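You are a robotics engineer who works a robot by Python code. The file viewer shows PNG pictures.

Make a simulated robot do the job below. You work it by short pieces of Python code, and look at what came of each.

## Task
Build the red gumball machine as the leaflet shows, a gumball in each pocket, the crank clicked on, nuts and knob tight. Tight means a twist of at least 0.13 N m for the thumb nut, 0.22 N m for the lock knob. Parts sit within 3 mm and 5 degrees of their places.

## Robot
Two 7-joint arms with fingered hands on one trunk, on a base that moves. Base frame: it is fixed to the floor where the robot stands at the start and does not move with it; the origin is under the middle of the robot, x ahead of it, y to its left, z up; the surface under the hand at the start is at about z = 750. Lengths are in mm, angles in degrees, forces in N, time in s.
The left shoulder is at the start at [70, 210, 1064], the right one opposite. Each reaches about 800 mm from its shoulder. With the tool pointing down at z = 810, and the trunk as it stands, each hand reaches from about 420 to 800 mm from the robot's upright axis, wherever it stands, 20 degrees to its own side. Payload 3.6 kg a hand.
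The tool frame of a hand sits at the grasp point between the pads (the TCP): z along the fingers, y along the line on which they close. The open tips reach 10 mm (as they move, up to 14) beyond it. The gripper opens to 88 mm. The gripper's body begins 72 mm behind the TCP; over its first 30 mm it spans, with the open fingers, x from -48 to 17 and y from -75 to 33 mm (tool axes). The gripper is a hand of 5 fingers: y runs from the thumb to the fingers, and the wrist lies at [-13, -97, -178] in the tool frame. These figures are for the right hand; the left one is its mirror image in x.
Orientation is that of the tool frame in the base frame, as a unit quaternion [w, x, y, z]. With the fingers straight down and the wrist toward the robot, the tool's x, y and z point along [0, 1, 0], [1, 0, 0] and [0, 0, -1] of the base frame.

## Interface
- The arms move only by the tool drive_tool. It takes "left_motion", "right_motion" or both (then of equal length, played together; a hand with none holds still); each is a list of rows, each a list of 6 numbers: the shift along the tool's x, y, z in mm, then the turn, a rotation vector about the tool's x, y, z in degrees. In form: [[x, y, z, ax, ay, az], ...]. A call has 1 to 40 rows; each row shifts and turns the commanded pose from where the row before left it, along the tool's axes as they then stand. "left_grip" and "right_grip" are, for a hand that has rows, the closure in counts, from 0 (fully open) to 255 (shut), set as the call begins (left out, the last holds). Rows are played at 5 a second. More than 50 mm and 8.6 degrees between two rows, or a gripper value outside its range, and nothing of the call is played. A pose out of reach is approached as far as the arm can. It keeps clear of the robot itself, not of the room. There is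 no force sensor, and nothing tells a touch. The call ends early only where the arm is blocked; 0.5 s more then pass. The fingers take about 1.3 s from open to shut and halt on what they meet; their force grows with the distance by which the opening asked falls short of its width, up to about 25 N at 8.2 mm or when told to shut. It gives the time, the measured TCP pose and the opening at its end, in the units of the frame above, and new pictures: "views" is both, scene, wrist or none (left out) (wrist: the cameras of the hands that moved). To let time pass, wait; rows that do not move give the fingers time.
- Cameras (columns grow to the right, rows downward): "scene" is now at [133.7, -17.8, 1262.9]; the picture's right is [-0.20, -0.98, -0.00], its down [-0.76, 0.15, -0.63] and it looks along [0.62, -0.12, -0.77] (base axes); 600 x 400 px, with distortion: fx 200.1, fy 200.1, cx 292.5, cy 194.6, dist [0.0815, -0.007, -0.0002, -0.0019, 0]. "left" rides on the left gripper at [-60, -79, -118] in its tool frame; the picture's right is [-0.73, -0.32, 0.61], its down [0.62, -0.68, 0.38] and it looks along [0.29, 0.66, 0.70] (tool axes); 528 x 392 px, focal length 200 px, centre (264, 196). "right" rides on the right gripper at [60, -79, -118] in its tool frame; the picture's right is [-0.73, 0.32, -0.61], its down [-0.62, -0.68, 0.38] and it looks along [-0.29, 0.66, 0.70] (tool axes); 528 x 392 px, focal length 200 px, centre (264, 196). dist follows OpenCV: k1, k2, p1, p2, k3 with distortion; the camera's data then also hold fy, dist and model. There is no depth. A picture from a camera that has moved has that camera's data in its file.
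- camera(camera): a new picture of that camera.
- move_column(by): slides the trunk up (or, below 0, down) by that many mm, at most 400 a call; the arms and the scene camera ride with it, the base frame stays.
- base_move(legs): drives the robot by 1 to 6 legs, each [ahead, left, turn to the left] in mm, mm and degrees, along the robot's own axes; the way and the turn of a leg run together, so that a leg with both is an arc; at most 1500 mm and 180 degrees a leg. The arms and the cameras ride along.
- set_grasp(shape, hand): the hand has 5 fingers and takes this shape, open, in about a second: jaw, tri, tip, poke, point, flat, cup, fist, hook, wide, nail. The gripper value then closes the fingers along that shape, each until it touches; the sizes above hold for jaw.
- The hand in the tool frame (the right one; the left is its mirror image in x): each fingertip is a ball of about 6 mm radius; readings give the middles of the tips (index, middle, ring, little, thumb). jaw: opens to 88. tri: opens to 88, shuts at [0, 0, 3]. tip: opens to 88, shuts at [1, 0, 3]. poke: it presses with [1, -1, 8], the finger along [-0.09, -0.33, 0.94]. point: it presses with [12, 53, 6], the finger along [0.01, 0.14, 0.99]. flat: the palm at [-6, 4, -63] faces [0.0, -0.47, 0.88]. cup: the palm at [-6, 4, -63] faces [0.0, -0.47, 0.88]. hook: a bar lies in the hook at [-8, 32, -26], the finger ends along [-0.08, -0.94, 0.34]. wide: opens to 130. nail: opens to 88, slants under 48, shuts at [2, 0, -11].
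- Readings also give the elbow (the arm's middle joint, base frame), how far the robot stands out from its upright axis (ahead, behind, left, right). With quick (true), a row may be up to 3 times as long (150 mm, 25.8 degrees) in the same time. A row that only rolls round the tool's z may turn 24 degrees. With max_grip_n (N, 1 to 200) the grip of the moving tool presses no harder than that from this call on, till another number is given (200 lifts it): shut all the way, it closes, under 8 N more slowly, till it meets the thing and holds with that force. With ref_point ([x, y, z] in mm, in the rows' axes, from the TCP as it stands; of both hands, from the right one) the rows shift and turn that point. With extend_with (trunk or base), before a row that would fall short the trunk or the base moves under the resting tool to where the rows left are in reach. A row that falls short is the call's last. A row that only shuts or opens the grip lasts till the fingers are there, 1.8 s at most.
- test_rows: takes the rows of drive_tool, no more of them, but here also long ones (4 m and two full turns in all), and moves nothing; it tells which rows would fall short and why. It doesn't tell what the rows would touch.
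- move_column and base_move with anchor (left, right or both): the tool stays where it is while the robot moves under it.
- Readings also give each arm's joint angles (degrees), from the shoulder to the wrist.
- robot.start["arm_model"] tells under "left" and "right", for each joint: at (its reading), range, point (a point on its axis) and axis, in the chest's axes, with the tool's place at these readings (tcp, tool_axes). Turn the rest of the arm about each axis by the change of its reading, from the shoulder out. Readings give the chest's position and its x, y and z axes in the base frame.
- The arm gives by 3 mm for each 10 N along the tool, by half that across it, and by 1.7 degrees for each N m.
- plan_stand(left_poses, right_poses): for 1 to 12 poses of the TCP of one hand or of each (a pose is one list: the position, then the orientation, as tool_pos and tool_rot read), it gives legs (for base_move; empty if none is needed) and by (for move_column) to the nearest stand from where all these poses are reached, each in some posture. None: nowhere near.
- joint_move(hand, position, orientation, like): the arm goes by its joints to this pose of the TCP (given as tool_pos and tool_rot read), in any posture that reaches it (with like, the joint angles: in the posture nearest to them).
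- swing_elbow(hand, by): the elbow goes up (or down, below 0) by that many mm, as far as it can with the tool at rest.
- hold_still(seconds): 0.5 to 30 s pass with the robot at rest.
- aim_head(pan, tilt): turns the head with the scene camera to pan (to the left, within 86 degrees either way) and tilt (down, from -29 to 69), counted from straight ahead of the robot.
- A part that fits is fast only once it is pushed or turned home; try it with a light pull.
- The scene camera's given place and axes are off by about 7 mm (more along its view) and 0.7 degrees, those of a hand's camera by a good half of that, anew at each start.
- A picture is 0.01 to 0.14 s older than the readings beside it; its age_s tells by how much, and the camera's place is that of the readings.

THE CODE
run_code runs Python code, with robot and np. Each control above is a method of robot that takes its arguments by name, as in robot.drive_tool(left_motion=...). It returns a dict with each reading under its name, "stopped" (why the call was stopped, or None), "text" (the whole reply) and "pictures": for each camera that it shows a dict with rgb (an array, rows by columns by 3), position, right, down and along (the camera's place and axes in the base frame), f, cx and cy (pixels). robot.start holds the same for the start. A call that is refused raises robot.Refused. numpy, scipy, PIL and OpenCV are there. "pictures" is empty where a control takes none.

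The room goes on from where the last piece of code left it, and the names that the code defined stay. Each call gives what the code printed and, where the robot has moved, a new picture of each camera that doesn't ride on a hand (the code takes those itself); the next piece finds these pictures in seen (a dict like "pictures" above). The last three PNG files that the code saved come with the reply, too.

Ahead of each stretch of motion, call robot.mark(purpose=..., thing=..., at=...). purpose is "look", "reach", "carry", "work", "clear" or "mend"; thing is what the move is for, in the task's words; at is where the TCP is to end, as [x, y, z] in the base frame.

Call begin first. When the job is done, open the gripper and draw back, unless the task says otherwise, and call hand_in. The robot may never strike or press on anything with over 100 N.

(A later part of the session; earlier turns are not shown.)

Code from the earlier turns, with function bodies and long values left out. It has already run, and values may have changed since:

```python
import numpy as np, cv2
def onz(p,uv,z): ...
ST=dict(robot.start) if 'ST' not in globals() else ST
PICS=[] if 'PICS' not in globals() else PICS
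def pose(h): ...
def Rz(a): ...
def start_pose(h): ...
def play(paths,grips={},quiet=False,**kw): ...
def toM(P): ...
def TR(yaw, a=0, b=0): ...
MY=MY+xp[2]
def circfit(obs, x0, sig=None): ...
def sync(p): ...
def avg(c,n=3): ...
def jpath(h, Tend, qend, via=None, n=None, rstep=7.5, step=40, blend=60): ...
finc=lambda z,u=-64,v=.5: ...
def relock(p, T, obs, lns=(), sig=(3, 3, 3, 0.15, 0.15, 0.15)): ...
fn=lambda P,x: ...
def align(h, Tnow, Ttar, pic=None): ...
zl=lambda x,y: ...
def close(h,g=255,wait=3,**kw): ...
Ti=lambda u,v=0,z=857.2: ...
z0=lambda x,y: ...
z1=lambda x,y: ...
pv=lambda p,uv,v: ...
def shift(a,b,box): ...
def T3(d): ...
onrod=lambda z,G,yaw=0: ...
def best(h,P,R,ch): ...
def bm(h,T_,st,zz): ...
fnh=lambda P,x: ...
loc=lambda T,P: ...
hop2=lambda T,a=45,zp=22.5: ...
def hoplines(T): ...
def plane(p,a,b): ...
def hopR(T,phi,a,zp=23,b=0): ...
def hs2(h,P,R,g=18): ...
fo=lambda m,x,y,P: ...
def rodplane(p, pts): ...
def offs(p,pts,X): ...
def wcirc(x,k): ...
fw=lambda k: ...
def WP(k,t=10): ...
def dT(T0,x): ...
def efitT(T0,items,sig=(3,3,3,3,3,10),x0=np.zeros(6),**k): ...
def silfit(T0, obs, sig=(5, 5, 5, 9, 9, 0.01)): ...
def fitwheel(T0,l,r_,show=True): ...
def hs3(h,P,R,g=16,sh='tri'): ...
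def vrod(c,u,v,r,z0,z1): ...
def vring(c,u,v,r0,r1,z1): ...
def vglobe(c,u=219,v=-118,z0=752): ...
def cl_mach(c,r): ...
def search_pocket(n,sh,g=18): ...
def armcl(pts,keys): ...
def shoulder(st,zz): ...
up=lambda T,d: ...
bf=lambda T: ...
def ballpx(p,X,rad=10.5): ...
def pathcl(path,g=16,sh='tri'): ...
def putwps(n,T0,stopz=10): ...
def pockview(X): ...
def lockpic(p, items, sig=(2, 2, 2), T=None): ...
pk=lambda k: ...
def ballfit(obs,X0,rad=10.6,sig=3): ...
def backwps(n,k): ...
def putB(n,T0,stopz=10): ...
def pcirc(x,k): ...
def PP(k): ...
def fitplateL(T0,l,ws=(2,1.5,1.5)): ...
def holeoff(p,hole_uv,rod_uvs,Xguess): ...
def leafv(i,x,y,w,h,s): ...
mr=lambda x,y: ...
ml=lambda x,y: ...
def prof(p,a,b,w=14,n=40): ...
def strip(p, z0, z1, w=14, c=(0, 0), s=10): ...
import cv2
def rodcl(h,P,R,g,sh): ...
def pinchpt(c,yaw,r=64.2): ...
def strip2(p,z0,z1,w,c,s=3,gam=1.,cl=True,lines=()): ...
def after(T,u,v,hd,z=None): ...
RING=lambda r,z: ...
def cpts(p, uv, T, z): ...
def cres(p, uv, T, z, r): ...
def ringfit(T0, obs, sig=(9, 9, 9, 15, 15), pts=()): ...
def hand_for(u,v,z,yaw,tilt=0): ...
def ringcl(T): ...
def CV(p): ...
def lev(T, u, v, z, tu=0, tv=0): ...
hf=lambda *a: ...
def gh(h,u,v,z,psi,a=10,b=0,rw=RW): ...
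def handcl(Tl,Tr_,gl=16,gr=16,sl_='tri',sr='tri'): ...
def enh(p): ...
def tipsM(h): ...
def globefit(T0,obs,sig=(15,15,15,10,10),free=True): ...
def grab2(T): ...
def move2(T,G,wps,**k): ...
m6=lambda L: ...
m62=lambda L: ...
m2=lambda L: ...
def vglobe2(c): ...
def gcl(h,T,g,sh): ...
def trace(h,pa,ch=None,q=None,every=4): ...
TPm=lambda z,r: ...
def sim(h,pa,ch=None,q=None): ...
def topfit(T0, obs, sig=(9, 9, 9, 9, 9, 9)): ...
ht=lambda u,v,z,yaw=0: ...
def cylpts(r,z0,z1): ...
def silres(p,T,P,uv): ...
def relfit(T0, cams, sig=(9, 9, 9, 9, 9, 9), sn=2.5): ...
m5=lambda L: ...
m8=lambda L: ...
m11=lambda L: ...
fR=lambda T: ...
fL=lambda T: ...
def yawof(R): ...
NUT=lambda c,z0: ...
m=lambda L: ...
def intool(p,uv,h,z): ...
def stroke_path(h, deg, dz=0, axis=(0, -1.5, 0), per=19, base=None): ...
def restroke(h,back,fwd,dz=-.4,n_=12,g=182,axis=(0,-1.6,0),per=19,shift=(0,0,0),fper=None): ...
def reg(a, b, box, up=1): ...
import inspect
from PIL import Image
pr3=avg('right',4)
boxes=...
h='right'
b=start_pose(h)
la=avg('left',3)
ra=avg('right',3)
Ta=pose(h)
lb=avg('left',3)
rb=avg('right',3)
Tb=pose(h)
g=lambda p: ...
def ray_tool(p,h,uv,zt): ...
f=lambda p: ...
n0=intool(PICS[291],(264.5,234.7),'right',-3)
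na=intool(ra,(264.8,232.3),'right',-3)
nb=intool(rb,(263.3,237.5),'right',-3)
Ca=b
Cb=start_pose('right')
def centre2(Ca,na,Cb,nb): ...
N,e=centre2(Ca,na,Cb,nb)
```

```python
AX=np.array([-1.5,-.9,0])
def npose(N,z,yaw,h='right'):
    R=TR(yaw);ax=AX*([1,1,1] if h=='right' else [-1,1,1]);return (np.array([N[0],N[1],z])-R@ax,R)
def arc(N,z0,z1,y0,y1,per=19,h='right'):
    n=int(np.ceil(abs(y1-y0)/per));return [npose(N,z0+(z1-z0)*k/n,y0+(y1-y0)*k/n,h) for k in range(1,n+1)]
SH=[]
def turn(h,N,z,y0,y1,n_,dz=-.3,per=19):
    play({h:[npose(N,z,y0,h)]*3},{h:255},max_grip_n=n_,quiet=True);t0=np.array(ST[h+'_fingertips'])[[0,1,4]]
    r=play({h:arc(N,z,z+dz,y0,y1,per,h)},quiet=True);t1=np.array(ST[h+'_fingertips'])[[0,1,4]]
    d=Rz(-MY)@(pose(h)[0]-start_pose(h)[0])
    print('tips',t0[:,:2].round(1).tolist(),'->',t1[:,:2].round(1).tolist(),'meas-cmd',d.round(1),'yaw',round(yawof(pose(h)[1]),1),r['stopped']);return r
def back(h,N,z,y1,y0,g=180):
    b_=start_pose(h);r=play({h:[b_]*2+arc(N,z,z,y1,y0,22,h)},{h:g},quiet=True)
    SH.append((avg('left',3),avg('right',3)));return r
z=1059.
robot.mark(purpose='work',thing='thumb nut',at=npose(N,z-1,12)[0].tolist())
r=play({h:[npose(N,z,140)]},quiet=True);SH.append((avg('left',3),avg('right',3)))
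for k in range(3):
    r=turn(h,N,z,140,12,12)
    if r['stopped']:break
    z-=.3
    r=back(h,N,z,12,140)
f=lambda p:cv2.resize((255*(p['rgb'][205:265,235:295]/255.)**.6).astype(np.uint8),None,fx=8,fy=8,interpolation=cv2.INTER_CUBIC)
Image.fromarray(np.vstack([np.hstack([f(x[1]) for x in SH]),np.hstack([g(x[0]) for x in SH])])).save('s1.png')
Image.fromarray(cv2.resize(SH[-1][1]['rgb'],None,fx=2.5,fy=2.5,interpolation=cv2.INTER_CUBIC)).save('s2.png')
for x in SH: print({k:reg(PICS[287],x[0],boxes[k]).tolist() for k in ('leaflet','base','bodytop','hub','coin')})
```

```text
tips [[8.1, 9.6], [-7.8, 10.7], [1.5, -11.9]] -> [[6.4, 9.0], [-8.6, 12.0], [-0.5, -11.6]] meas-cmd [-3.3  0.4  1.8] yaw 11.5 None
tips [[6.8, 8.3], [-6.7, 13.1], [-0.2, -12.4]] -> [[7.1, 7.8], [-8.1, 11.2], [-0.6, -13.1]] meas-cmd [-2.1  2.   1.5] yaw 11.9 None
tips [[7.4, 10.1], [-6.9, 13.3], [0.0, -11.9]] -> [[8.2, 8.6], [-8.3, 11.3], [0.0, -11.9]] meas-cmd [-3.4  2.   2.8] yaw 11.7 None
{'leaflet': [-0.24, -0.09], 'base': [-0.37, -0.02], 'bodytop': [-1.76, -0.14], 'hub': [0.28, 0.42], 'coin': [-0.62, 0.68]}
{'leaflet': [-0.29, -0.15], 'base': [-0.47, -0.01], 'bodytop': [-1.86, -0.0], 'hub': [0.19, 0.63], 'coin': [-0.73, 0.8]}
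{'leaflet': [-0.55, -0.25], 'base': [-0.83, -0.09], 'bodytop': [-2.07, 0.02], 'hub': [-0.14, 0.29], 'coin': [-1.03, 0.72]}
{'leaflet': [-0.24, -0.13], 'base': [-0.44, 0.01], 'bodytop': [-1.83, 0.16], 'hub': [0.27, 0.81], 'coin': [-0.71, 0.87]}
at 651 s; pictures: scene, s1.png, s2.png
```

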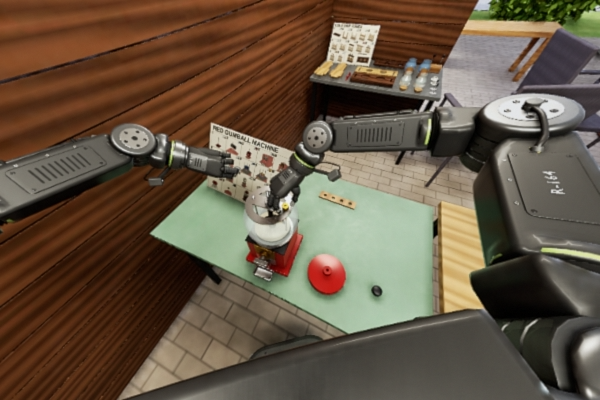

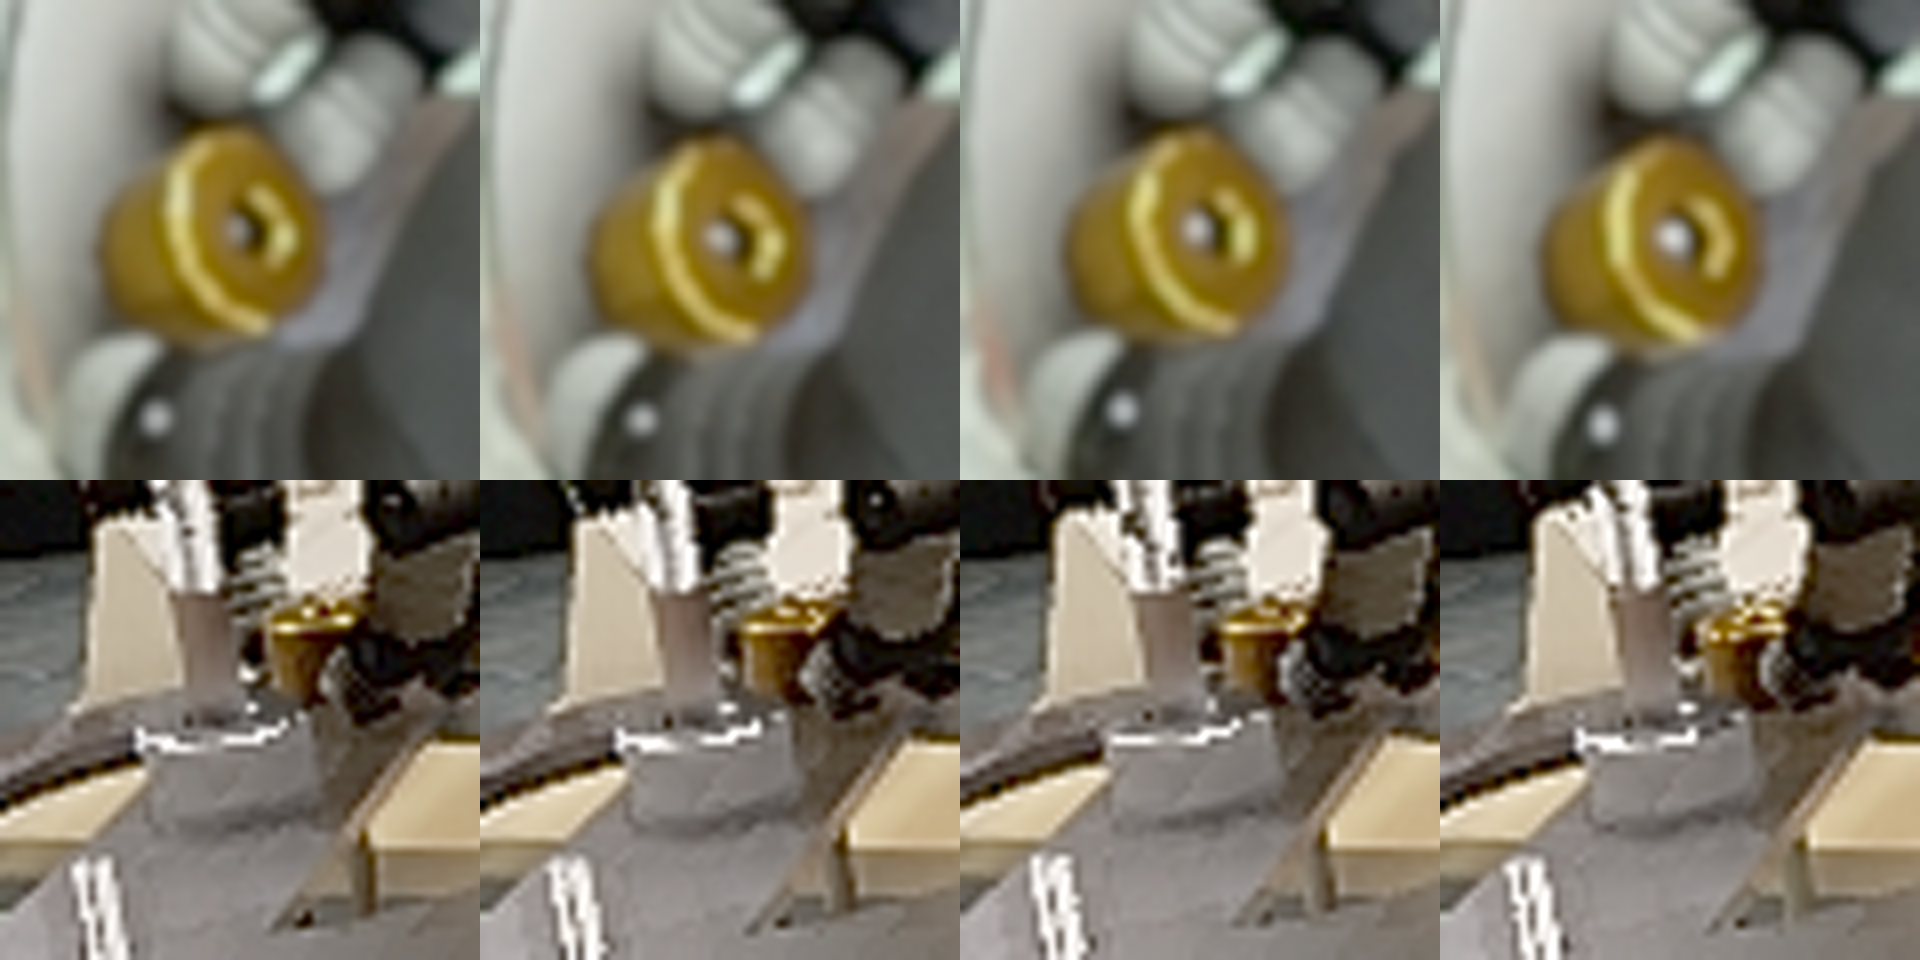

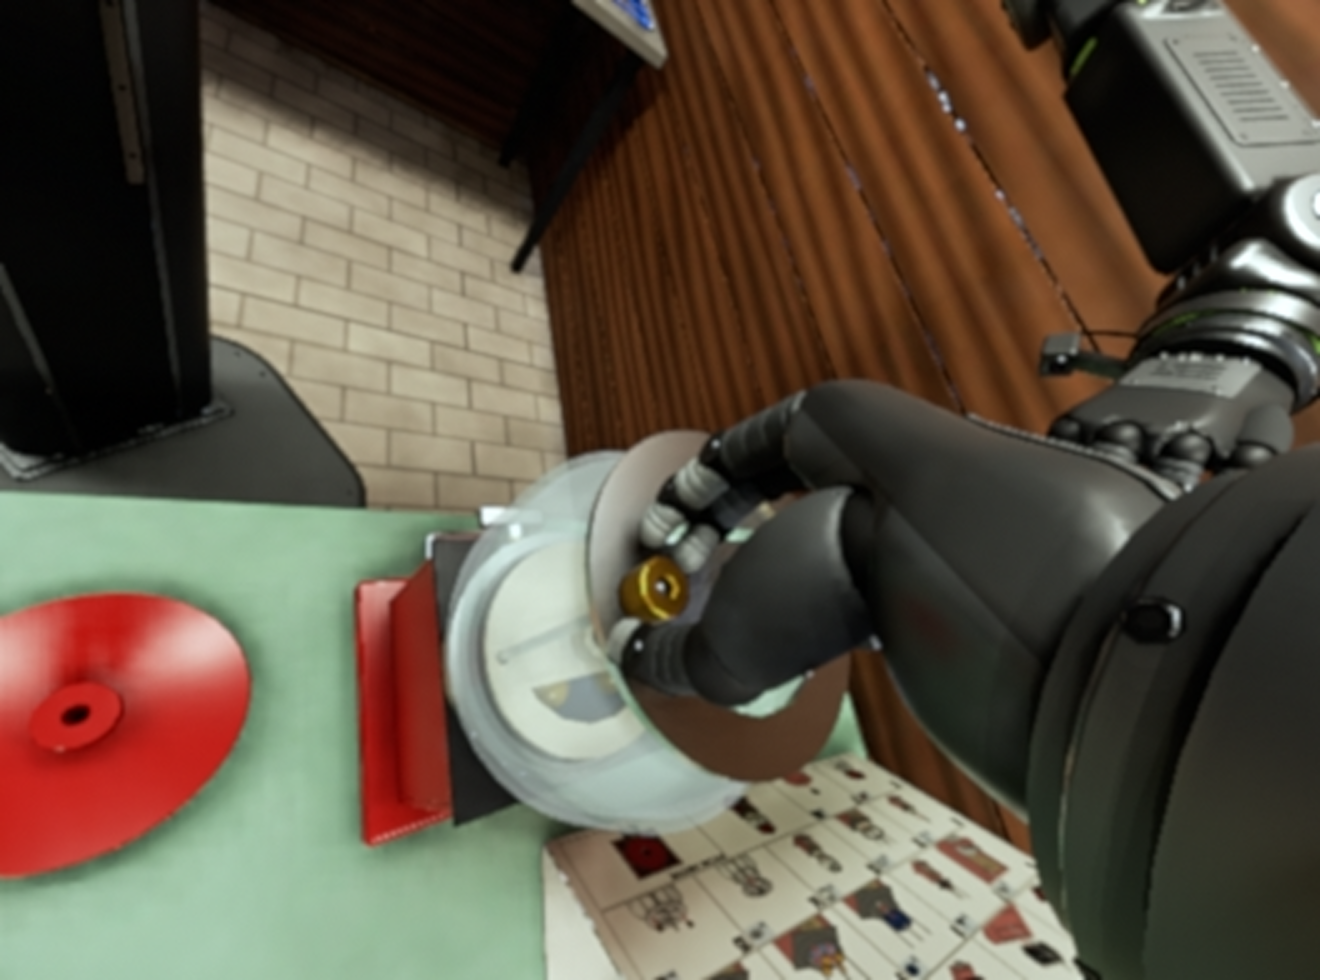

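```python
def tipb(p,c=(264,234),r=7):
    a=p['rgb'][c[1]-r:c[1]+r+1,c[0]-r:c[0]+r+1].astype(float);B=a[...,2]
    j,i=np.unravel_index(cv2.GaussianBlur(B,(0,0),1).argmax(),B.shape);x,y=c[0]-r+i,c[1]-r+j
    w=p['rgb'][y-4:y+5,x-4:x+5,2].astype(float);w=((w/255)**2.2);return (int(x),int(y)),round(float(w.sum()),2)
robot.mark(purpose='work',thing='thumb nut',at=npose(N,z-1,12)[0].tolist())
for k in range(3):
    r=turn(h,N,z,140,12,12,dz=-.2)
    if r['stopped']:break
    z-=.2
    r=back(h,N,z,12,140)
Image.fromarray(np.vstack([np.hstack([f(x[1]) for x in SH[-4:]]),np.hstack([g(x[0]) for x in SH[-4:]])])).save('s1.png')
for x in SH: print(tipb(x[1],r=4),{k:reg(PICS[287],x[0],boxes[k]).tolist() for k in ('leaflet','base','bodytop','hub','coin')})
```

```text
tips [[8.7, 9.1], [-7.2, 12.2], [0.2, -12.5]] -> [[7.3, 8.4], [-8.2, 11.1], [1.1, -13.2]] meas-cmd [-0.9  1.7  4.1] yaw 11.5 None
tips [[8.4, 9.6], [-6.8, 10.7], [1.3, -12.5]] -> [[7.2, 7.9], [-8.1, 10.1], [-1.7, -12.6]] meas-cmd [0.1 0.2 3.4] yaw 11.3 None
tips [[6.8, 9.3], [-7.4, 13.1], [-0.2, -12.5]] -> [[6.5, 3.2], [-8.0, 11.9], [1.0, -5.6]] meas-cmd [-1.3  3.4  1.5] yaw 11.7 None
((264, 233), 0.49) {'leaflet': [-0.24, -0.09], 'base': [-0.37, -0.02], 'bodytop': [-1.76, -0.14], 'hub': [0.28, 0.42], 'coin': [-0.62, 0.68]}
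((264, 234), 1.2) {'leaflet': [-0.29, -0.15], 'base': [-0.47, -0.01], 'bodytop': [-1.86, -0.0], 'hub': [0.19, 0.63], 'coin': [-0.73, 0.8]}
((264, 233), 1.53) {'leaflet': [-0.55, -0.25], 'base': [-0.83, -0.09], 'bodytop': [-2.07, 0.02], 'hub': [-0.14, 0.29], 'coin': [-1.03, 0.72]}
((264, 234), 3.05) {'leaflet': [-0.24, -0.13], 'base': [-0.44, 0.01], 'bodytop': [-1.83, 0.16], 'hub': [0.27, 0.81], 'coin': [-0.71, 0.87]}
((263, 234), 2.12) {'leaflet': [-0.24, -0.12], 'base': [-0.42, -0.0], 'bodytop': [-1.87, 0.12], 'hub': [0.31, 0.3], 'coin': [-0.82, 0.85]}
((264, 235), 3.83) {'leaflet': [-0.34, -0.16], 'base': [-0.53, -0.02], 'bodytop': [-1.97, 0.11], 'hub': [0.17, 0.64], 'coin': [-1.04, 0.89]}
((264, 234), 3.73) {'leaflet': [-0.18, -0.11], 'base': [-0.26, -0.05], 'bodytop': [-1.11, 0.09], 'hub': [0.29, 0.6], 'coin': [-1.45, 1.05]}
at 672 s; pictures: scene, s1.png
```

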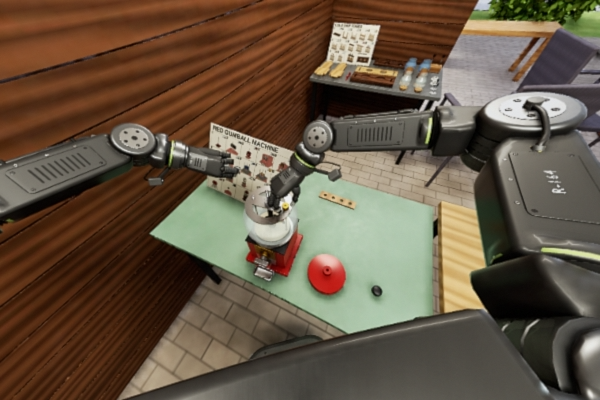

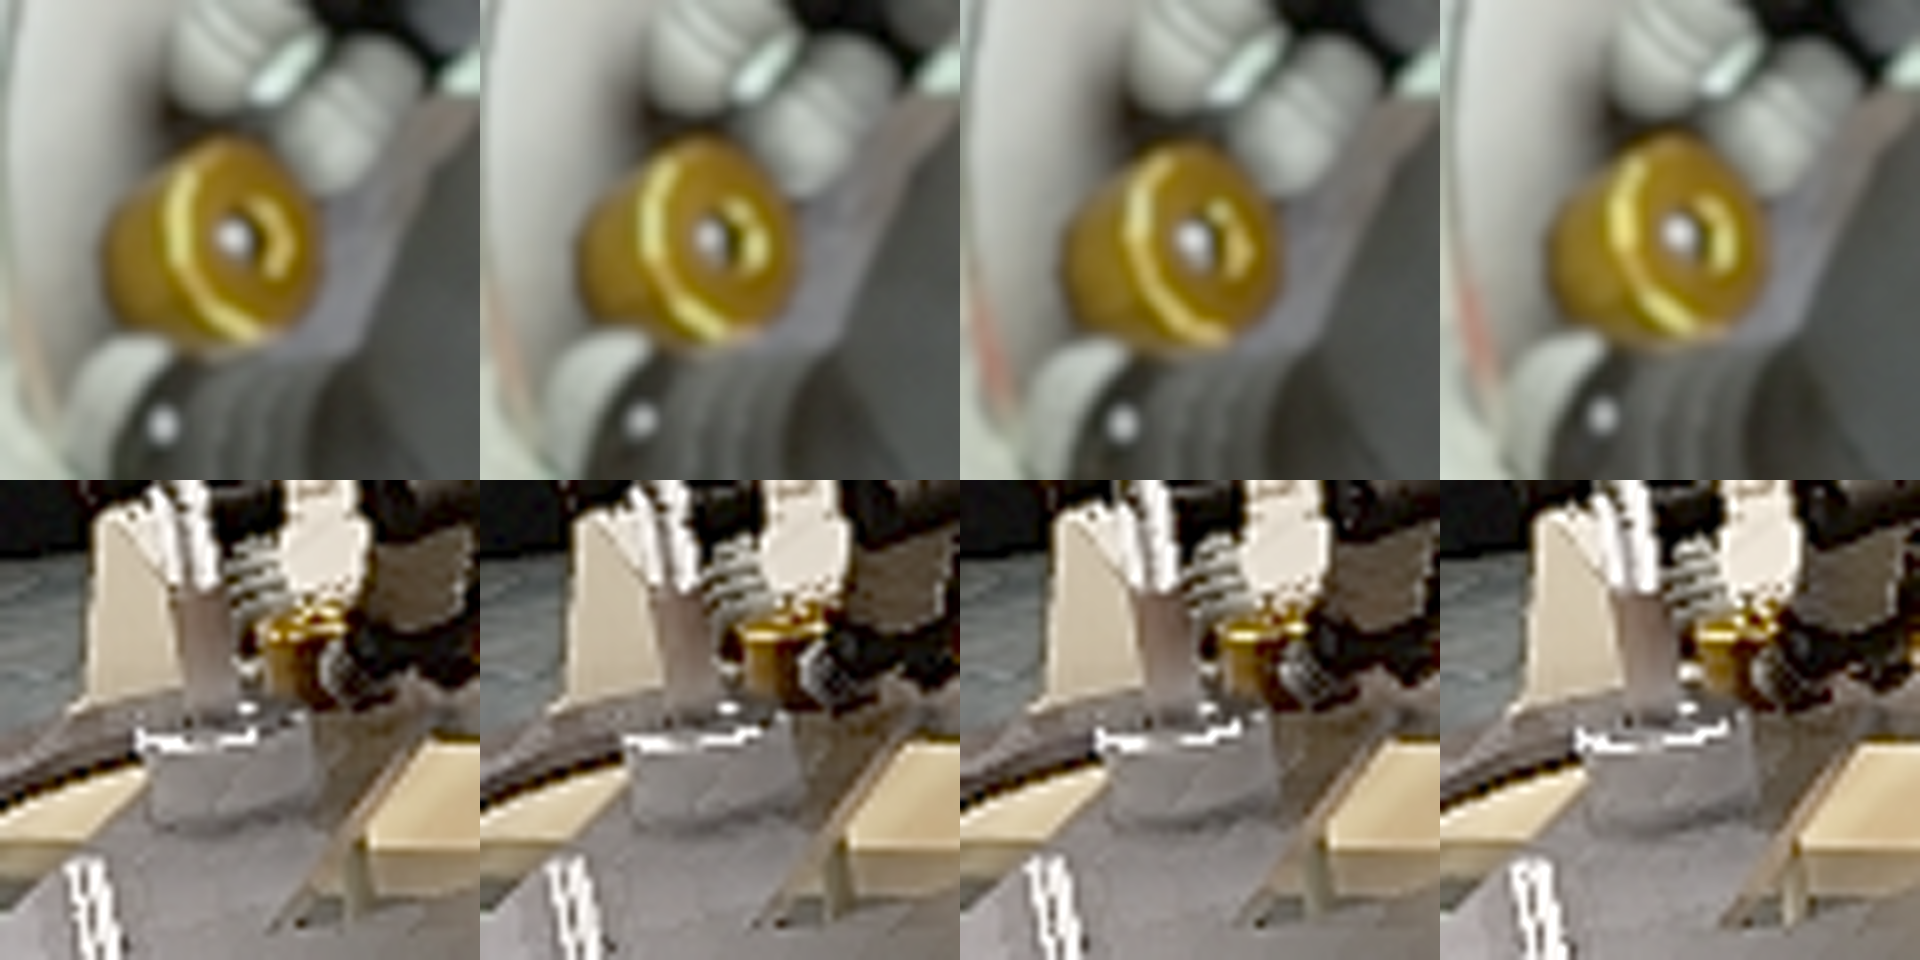

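```python
robot.mark(purpose='work',thing='thumb nut',at=npose(N,z,100)[0].tolist())
def tipsp(h): return np.array(ST[h+'_fingertips'])[[0,1,4]].round(1).tolist()
def mc(h): return (Rz(-MY)@(pose(h)[0]-start_pose(h)[0])).round(1)
play({h:[npose(N,z,140)]*4},{h:255},max_grip_n=200,quiet=True);print(tipsp(h),mc(h))
TT=[(avg('left',2),avg('right',2))]
for y0,y1 in ((140,120),(120,100)):
    r=play({h:arc(N,z,z,y0,y1,7)},quiet=True);print(tipsp(h),mc(h),round(yawof(pose(h)[1]),1),r['stopped'])
    TT.append((avg('left',2),avg('right',2)))
    x=TT[-1];d={k:reg(TT[0][0],x[0],boxes[k]).tolist() for k in ('leaflet','base','bodytop','hub','Lrod','coin')};print(d)
    if np.abs(d['hub']).max()>2.5: break
Image.fromarray(np.vstack([np.hstack([f(x[1]) for x in TT]),np.hstack([g(x[0]) for x in TT])])).save('s1.png')
```

```text
[[7.4, 8.1, 3.1], [-7.2, 13.3, 2.0], [0.2, -10.5, 2.2]] [ 1.3 -1.3  3.5]
[[6.9, 5.0, 2.1], [-3.7, 13.7, 3.1], [1.5, -9.3, 1.8]] [-1.  -3.   3.3] 119.4 None
{'leaflet': [0.19, 0.36], 'base': [0.08, 0.5], 'bodytop': [0.58, 0.9], 'hub': [0.28, 1.21], 'Lrod': [0.24, 1.71], 'coin': [-0.04, 1.0]}
[[4.8, -3.4, -0.9], [-5.8, 11.6, 5.0], [0.4, -4.8, 0.0]] [-5.8 -3.   4.6] 99.6 None
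{'leaflet': [0.23, 0.61], 'base': [0.24, 1.01], 'bodytop': [1.51, 1.41], 'hub': [0.49, 2.61], 'Lrod': [0.64, 3.12], 'coin': [-0.66, 2.32]}
at 677 s; pictures: scene, s1.png
```

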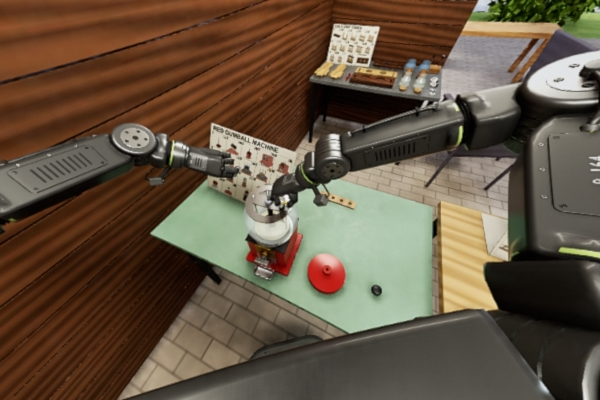

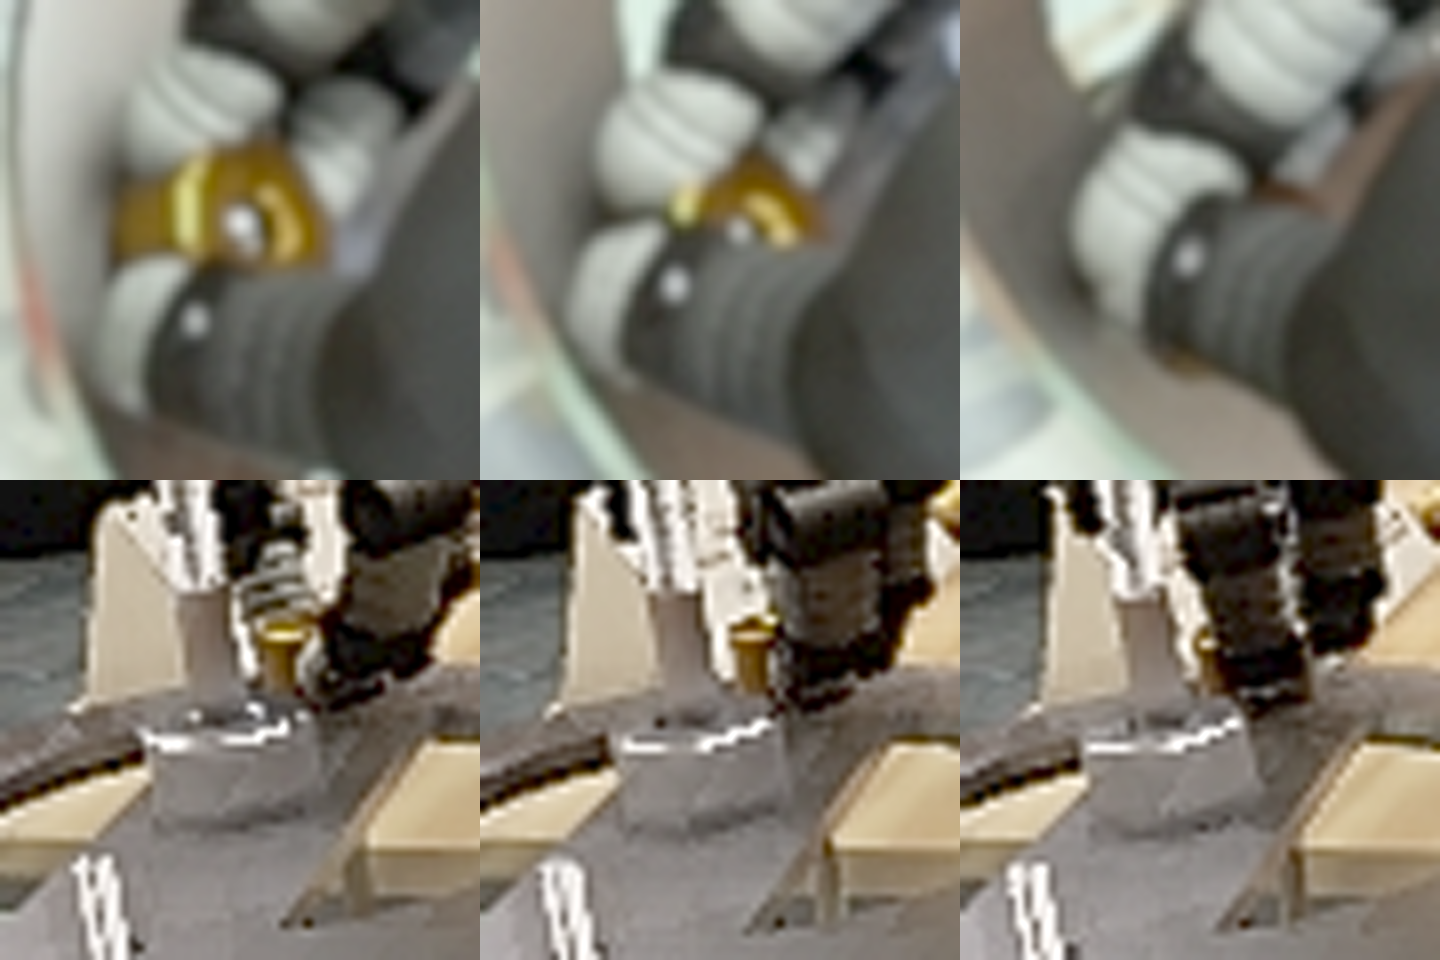

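```python
robot.mark(purpose='work',thing='thumb nut',at=npose(N,z,140)[0].tolist())
r=back(h,N,z,100,140)
print(tipsp(h),mc(h))
F=lambda p:cv2.resize((255*(p['rgb'][217:252,245:280]/255.)**.7).astype(np.uint8),None,fx=14,fy=14,interpolation=cv2.INTER_LANCZOS4)
Image.fromarray(np.vstack([np.hstack([F(x[1]) for x in SH[-8:-4]]),np.hstack([F(x[1]) for x in SH[-4:]])])).save('s1.png')
for x in SH[-2:]: print(tipb(x[1],r=4),{k:reg(PICS[287],x[0],boxes[k]).tolist() for k in ('leaflet','base','bodytop','hub','coin','Lrod')})
```

```text
[[6.9, 19.8, 3.1], [-7.2, 19.0, 2.4], [-0.3, -19.4, 1.9]] [ 0.  -1.4  5.1]
((264, 234), 3.73) {'leaflet': [-0.18, -0.11], 'base': [-0.26, -0.05], 'bodytop': [-1.11, 0.09], 'hub': [0.29, 0.6], 'coin': [-1.45, 1.05], 'Lrod': [0.62, 0.12]}
((266, 235), 2.94) {'leaflet': [-0.25, -0.11], 'base': [-0.3, 0.26], 'bodytop': [-0.15, 0.2], 'hub': [0.29, 0.49], 'coin': [-2.07, 1.64], 'Lrod': [0.68, 0.07]}
at 679 s; pictures: scene, s1.png
```

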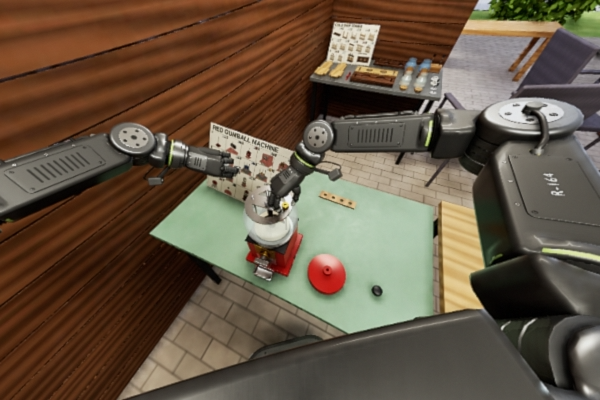

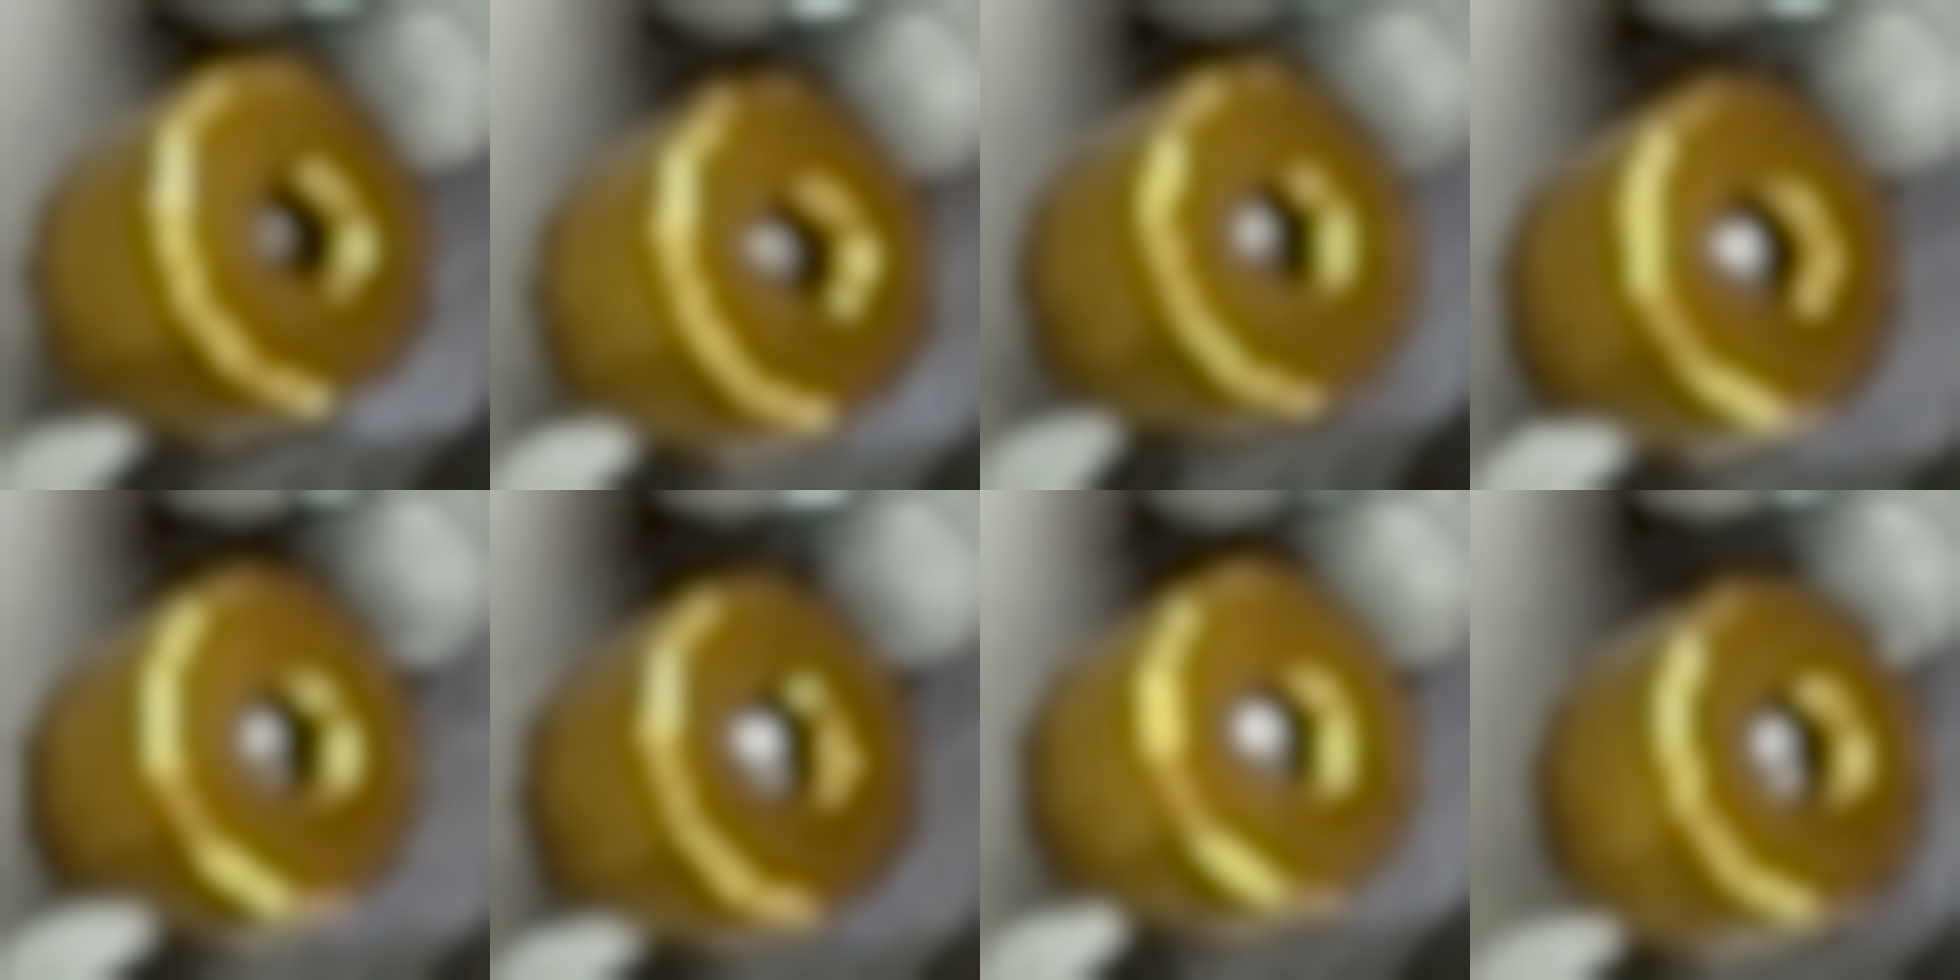

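```python
def circ3(t):
    t=np.array(t)[:,:2];A=2*(t[1:]-t[0]);y=(t[1:]**2).sum(1)-(t[0]**2).sum();c=np.linalg.solve(A,y);return c.round(1),round(float(np.linalg.norm(t[0]-c)),1)
n_prev=intool(SH[-2][1],(264.3,234.1),'right',-3);n_now=intool(SH[-1][1],(265.6,235.0),'right',-3);print(n_prev,n_now)
nt=np.array([-2.7,0.6,0])+(n_now-n_prev)
Cc=start_pose(h);N=(Cc[0]+Cc[1]@nt)[:2];AX=np.array([.7,0,0]);print(nt,toM([N[0],N[1],0]))
robot.mark(purpose='work',thing='thumb nut',at=npose(N,z,110)[0].tolist())
z=z-.7
play({h:[npose(N,z,140)]*2},quiet=True)
play({h:[npose(N,z,140)]*4},{h:246},max_grip_n=200,quiet=True);print(tipsp(h),circ3(tipsp(h)),mc(h))
TT=[(avg('left',2),avg('right',3))]
for y0,y1 in ((140,128),(128,116)):
    r=play({h:arc(N,z,z,y0,y1,6)},quiet=True);c=circ3(tipsp(h));print(tipsp(h),c,mc(h),round(yawof(pose(h)[1]),1),r['stopped'])
    TT.append((avg('left',2),avg('right',3)))
    x=TT[-1];d={k:reg(TT[0][0],x[0],boxes[k]).tolist() for k in ('leaflet','base','bodytop','hub','Lrod','coin')};print(d)
    if np.abs(d['hub']).max()>2. or c[0][0]<-3.5: break
F2=lambda p:cv2.resize((255*(p['rgb'][210:260,240:290]/255.)**.7).astype(np.uint8),None,fx=12,fy=12,interpolation=cv2.INTER_LANCZOS4)
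Image.fromarray(np.hstack([F2(x[1]) for x in TT])).save('s1.png')
```

```text
[ 0.33 -1.85 -3.  ] [-0.95 -1.77 -3.  ]
[-3.98  0.68  0.  ] [ -0.13 -48.32   0.  ]
[[9.1, 10.3, 4.2], [-8.1, 8.6, 2.1], [2.4, -11.2, 2.4]] (array([1.3, 0.9]), 12.2) [ 1.4 -1.1  2.8]
[[7.9, 10.6, 3.1], [-7.2, 10.3, 3.0], [-0.3, -11.4, 2.0]] (array([0.5, 0.8]), 12.2) [ 0.6 -0.6  4.8] 127.7 None
{'leaflet': [0.46, 0.35], 'base': [0.55, 0.22], 'bodytop': [0.62, 0.42], 'hub': [0.26, 0.61], 'Lrod': [0.34, 0.63], 'coin': [0.49, 0.33]}
[[7.6, 10.3, 2.4], [-9.5, 9.0, 1.4], [-3.2, -11.4, 1.1]] (array([-0.3,  0.7]), 12.4) [-0.3 -1.2  3.2] 115.6 None
{'leaflet': [0.47, 0.41], 'base': [0.54, 0.44], 'bodytop': [0.7, 0.71], 'hub': [0.5, 0.95], 'Lrod': [0.78, 1.13], 'coin': [0.52, 0.66]}
at 684 s; pictures: scene, s1.png
```

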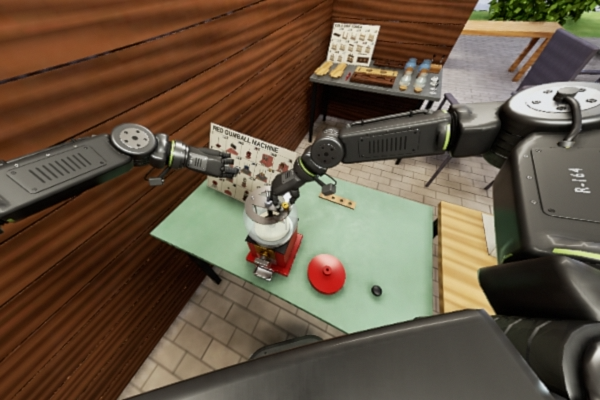

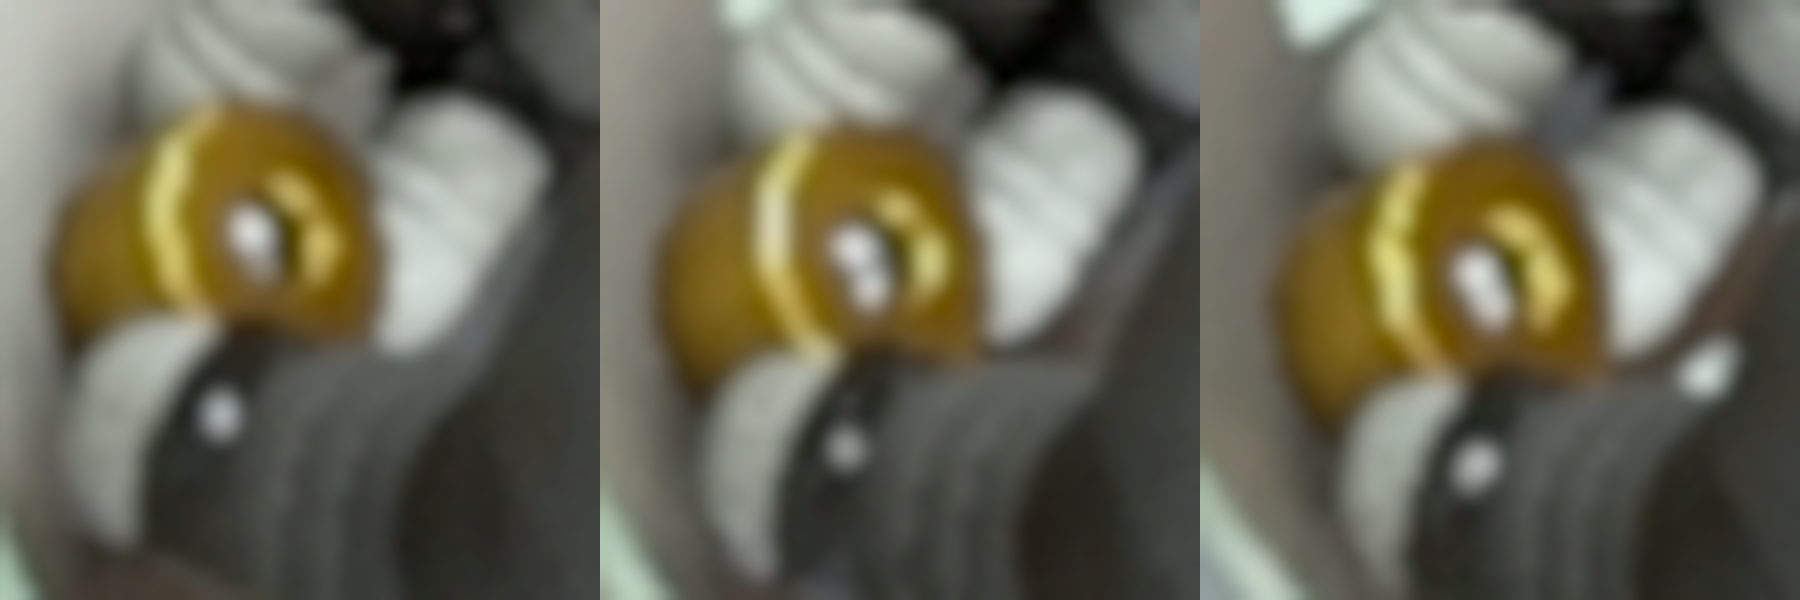

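```python
robot.mark(purpose='work',thing='thumb nut',at=npose(N,z,92)[0].tolist())
for y0,y1 in ((116,104),(104,92)):
    r=play({h:arc(N,z,z,y0,y1,6)},quiet=True);c=circ3(tipsp(h));print(tipsp(h),c,mc(h),round(yawof(pose(h)[1]),1),r['stopped'])
    TT.append((avg('left',2),avg('right',3)))
    x=TT[-1];d={k:reg(TT[0][0],x[0],boxes[k]).tolist() for k in ('leaflet','base','bodytop','hub','Lrod','coin')};print(d)
    if np.abs(d['hub']).max()>2.2 or c[0][0]<-3.5: break
F2=lambda p:cv2.resize((255*(p['rgb'][205:260,240:290]/255.)**.7).astype(np.uint8),None,fx=8,fy=8,interpolation=cv2.INTER_LANCZOS4)
Image.fromarray(np.hstack([F2(x[1]) for x in TT])).save('s1.png')
```

```text
[[9.1, 9.1, 2.9], [-7.2, 9.2, 2.7], [-3.8, -11.1, 1.0]] (array([0.9, 0.1]), 12.2) [ 1.8 -1.8  4.2] 103.7 None
{'leaflet': [-0.03, -0.01], 'base': [-0.03, -0.07], 'bodytop': [-0.37, 0.07], 'hub': [-0.17, 0.04], 'Lrod': [0.02, 0.19], 'coin': [-0.04, 0.03]}
[[8.1, 10.3, 3.0], [-7.3, 6.5, 1.4], [-3.8, -11.1, 1.0]] (array([ 2.6, -0.7]), 12.3) [ 1.5 -2.   4.4] 91.6 None
{'leaflet': [0.32, 0.25], 'base': [0.45, 0.09], 'bodytop': [-0.52, 0.59], 'hub': [0.2, 0.43], 'Lrod': [0.48, 1.16], 'coin': [0.42, 0.12]}
at 687 s; pictures: scene, s1.png
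```

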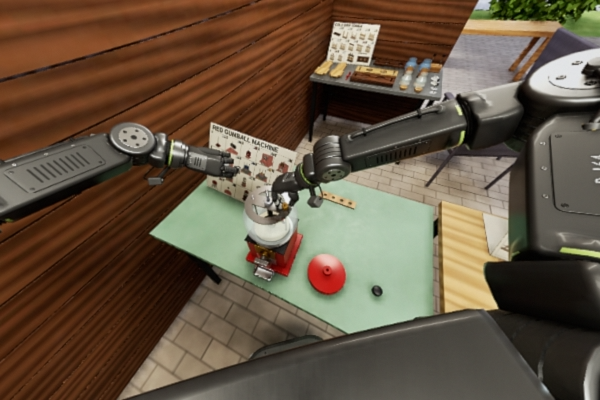

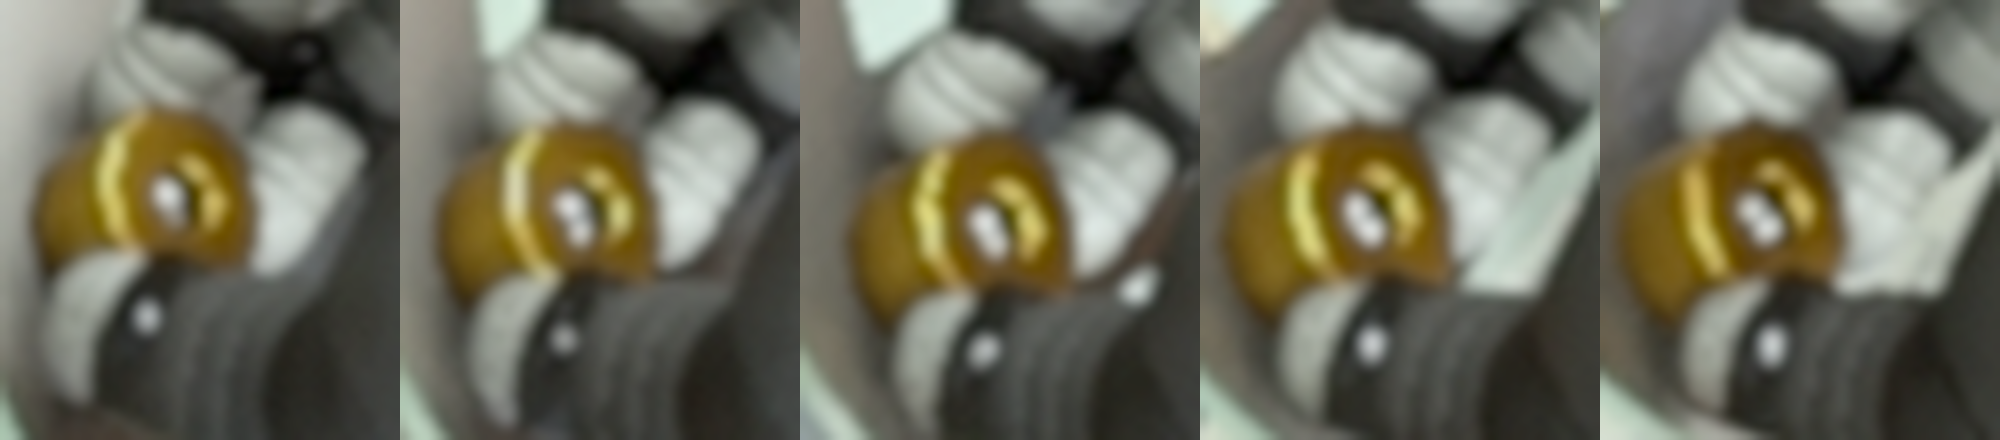

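```python
robot.mark(purpose='work',thing='thumb nut',at=npose(N,z,140)[0].tolist())
r=back(h,N,z,92,140)
print(tipsp(h),mc(h))
def nutcrop(p,s=14,gam=.7):
    (x,y),_=tipb(p,r=7);return cv2.resize((255*(p['rgb'][y-17:y+18,x-19:x+16]/255.)**gam).astype(np.uint8),None,fx=s,fy=s,interpolation=cv2.INTER_LANCZOS4)
pa=avg('right',6)
Image.fromarray(np.hstack([nutcrop(x[1]) for x in SH[-3:]]+[nutcrop(pa)])).save('s1.png')
G=lambda p:np.rot90(cv2.resize((255*(p['rgb'][102:126,244:268]/255.)**.55).astype(np.uint8),None,fx=20,fy=20,interpolation=cv2.INTER_LANCZOS4),-1)
Image.fromarray(np.hstack([G(x[0]) for x in SH[-4:]])).save('s2.png')
for x in SH[-2:]: print(tipb(x[1],r=7),{k:reg(PICS[287],x[0],boxes[k]).tolist() for k in ('leaflet','base','bodytop','hub','coin','Lrod')})
```

```text
[[6.8, 18.8, 3.1], [-6.4, 19.1, 3.7], [-0.8, -19.8, 2.3]] [ 0.2 -1.2  3.9]
((266, 235), 2.94) {'leaflet': [-0.25, -0.11], 'base': [-0.3, 0.26], 'bodytop': [-0.15, 0.2], 'hub': [0.29, 0.49], 'coin': [-2.07, 1.64], 'Lrod': [0.68, 0.07]}
((262, 230), 4.33) {'leaflet': [-0.25, -0.1], 'base': [-0.28, 0.17], 'bodytop': [-1.47, 0.54], 'hub': [0.31, 0.5], 'coin': [-1.47, 1.43], 'Lrod': [0.91, 1.05]}
at 689 s; pictures: scene, s1.png, s2.png
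```

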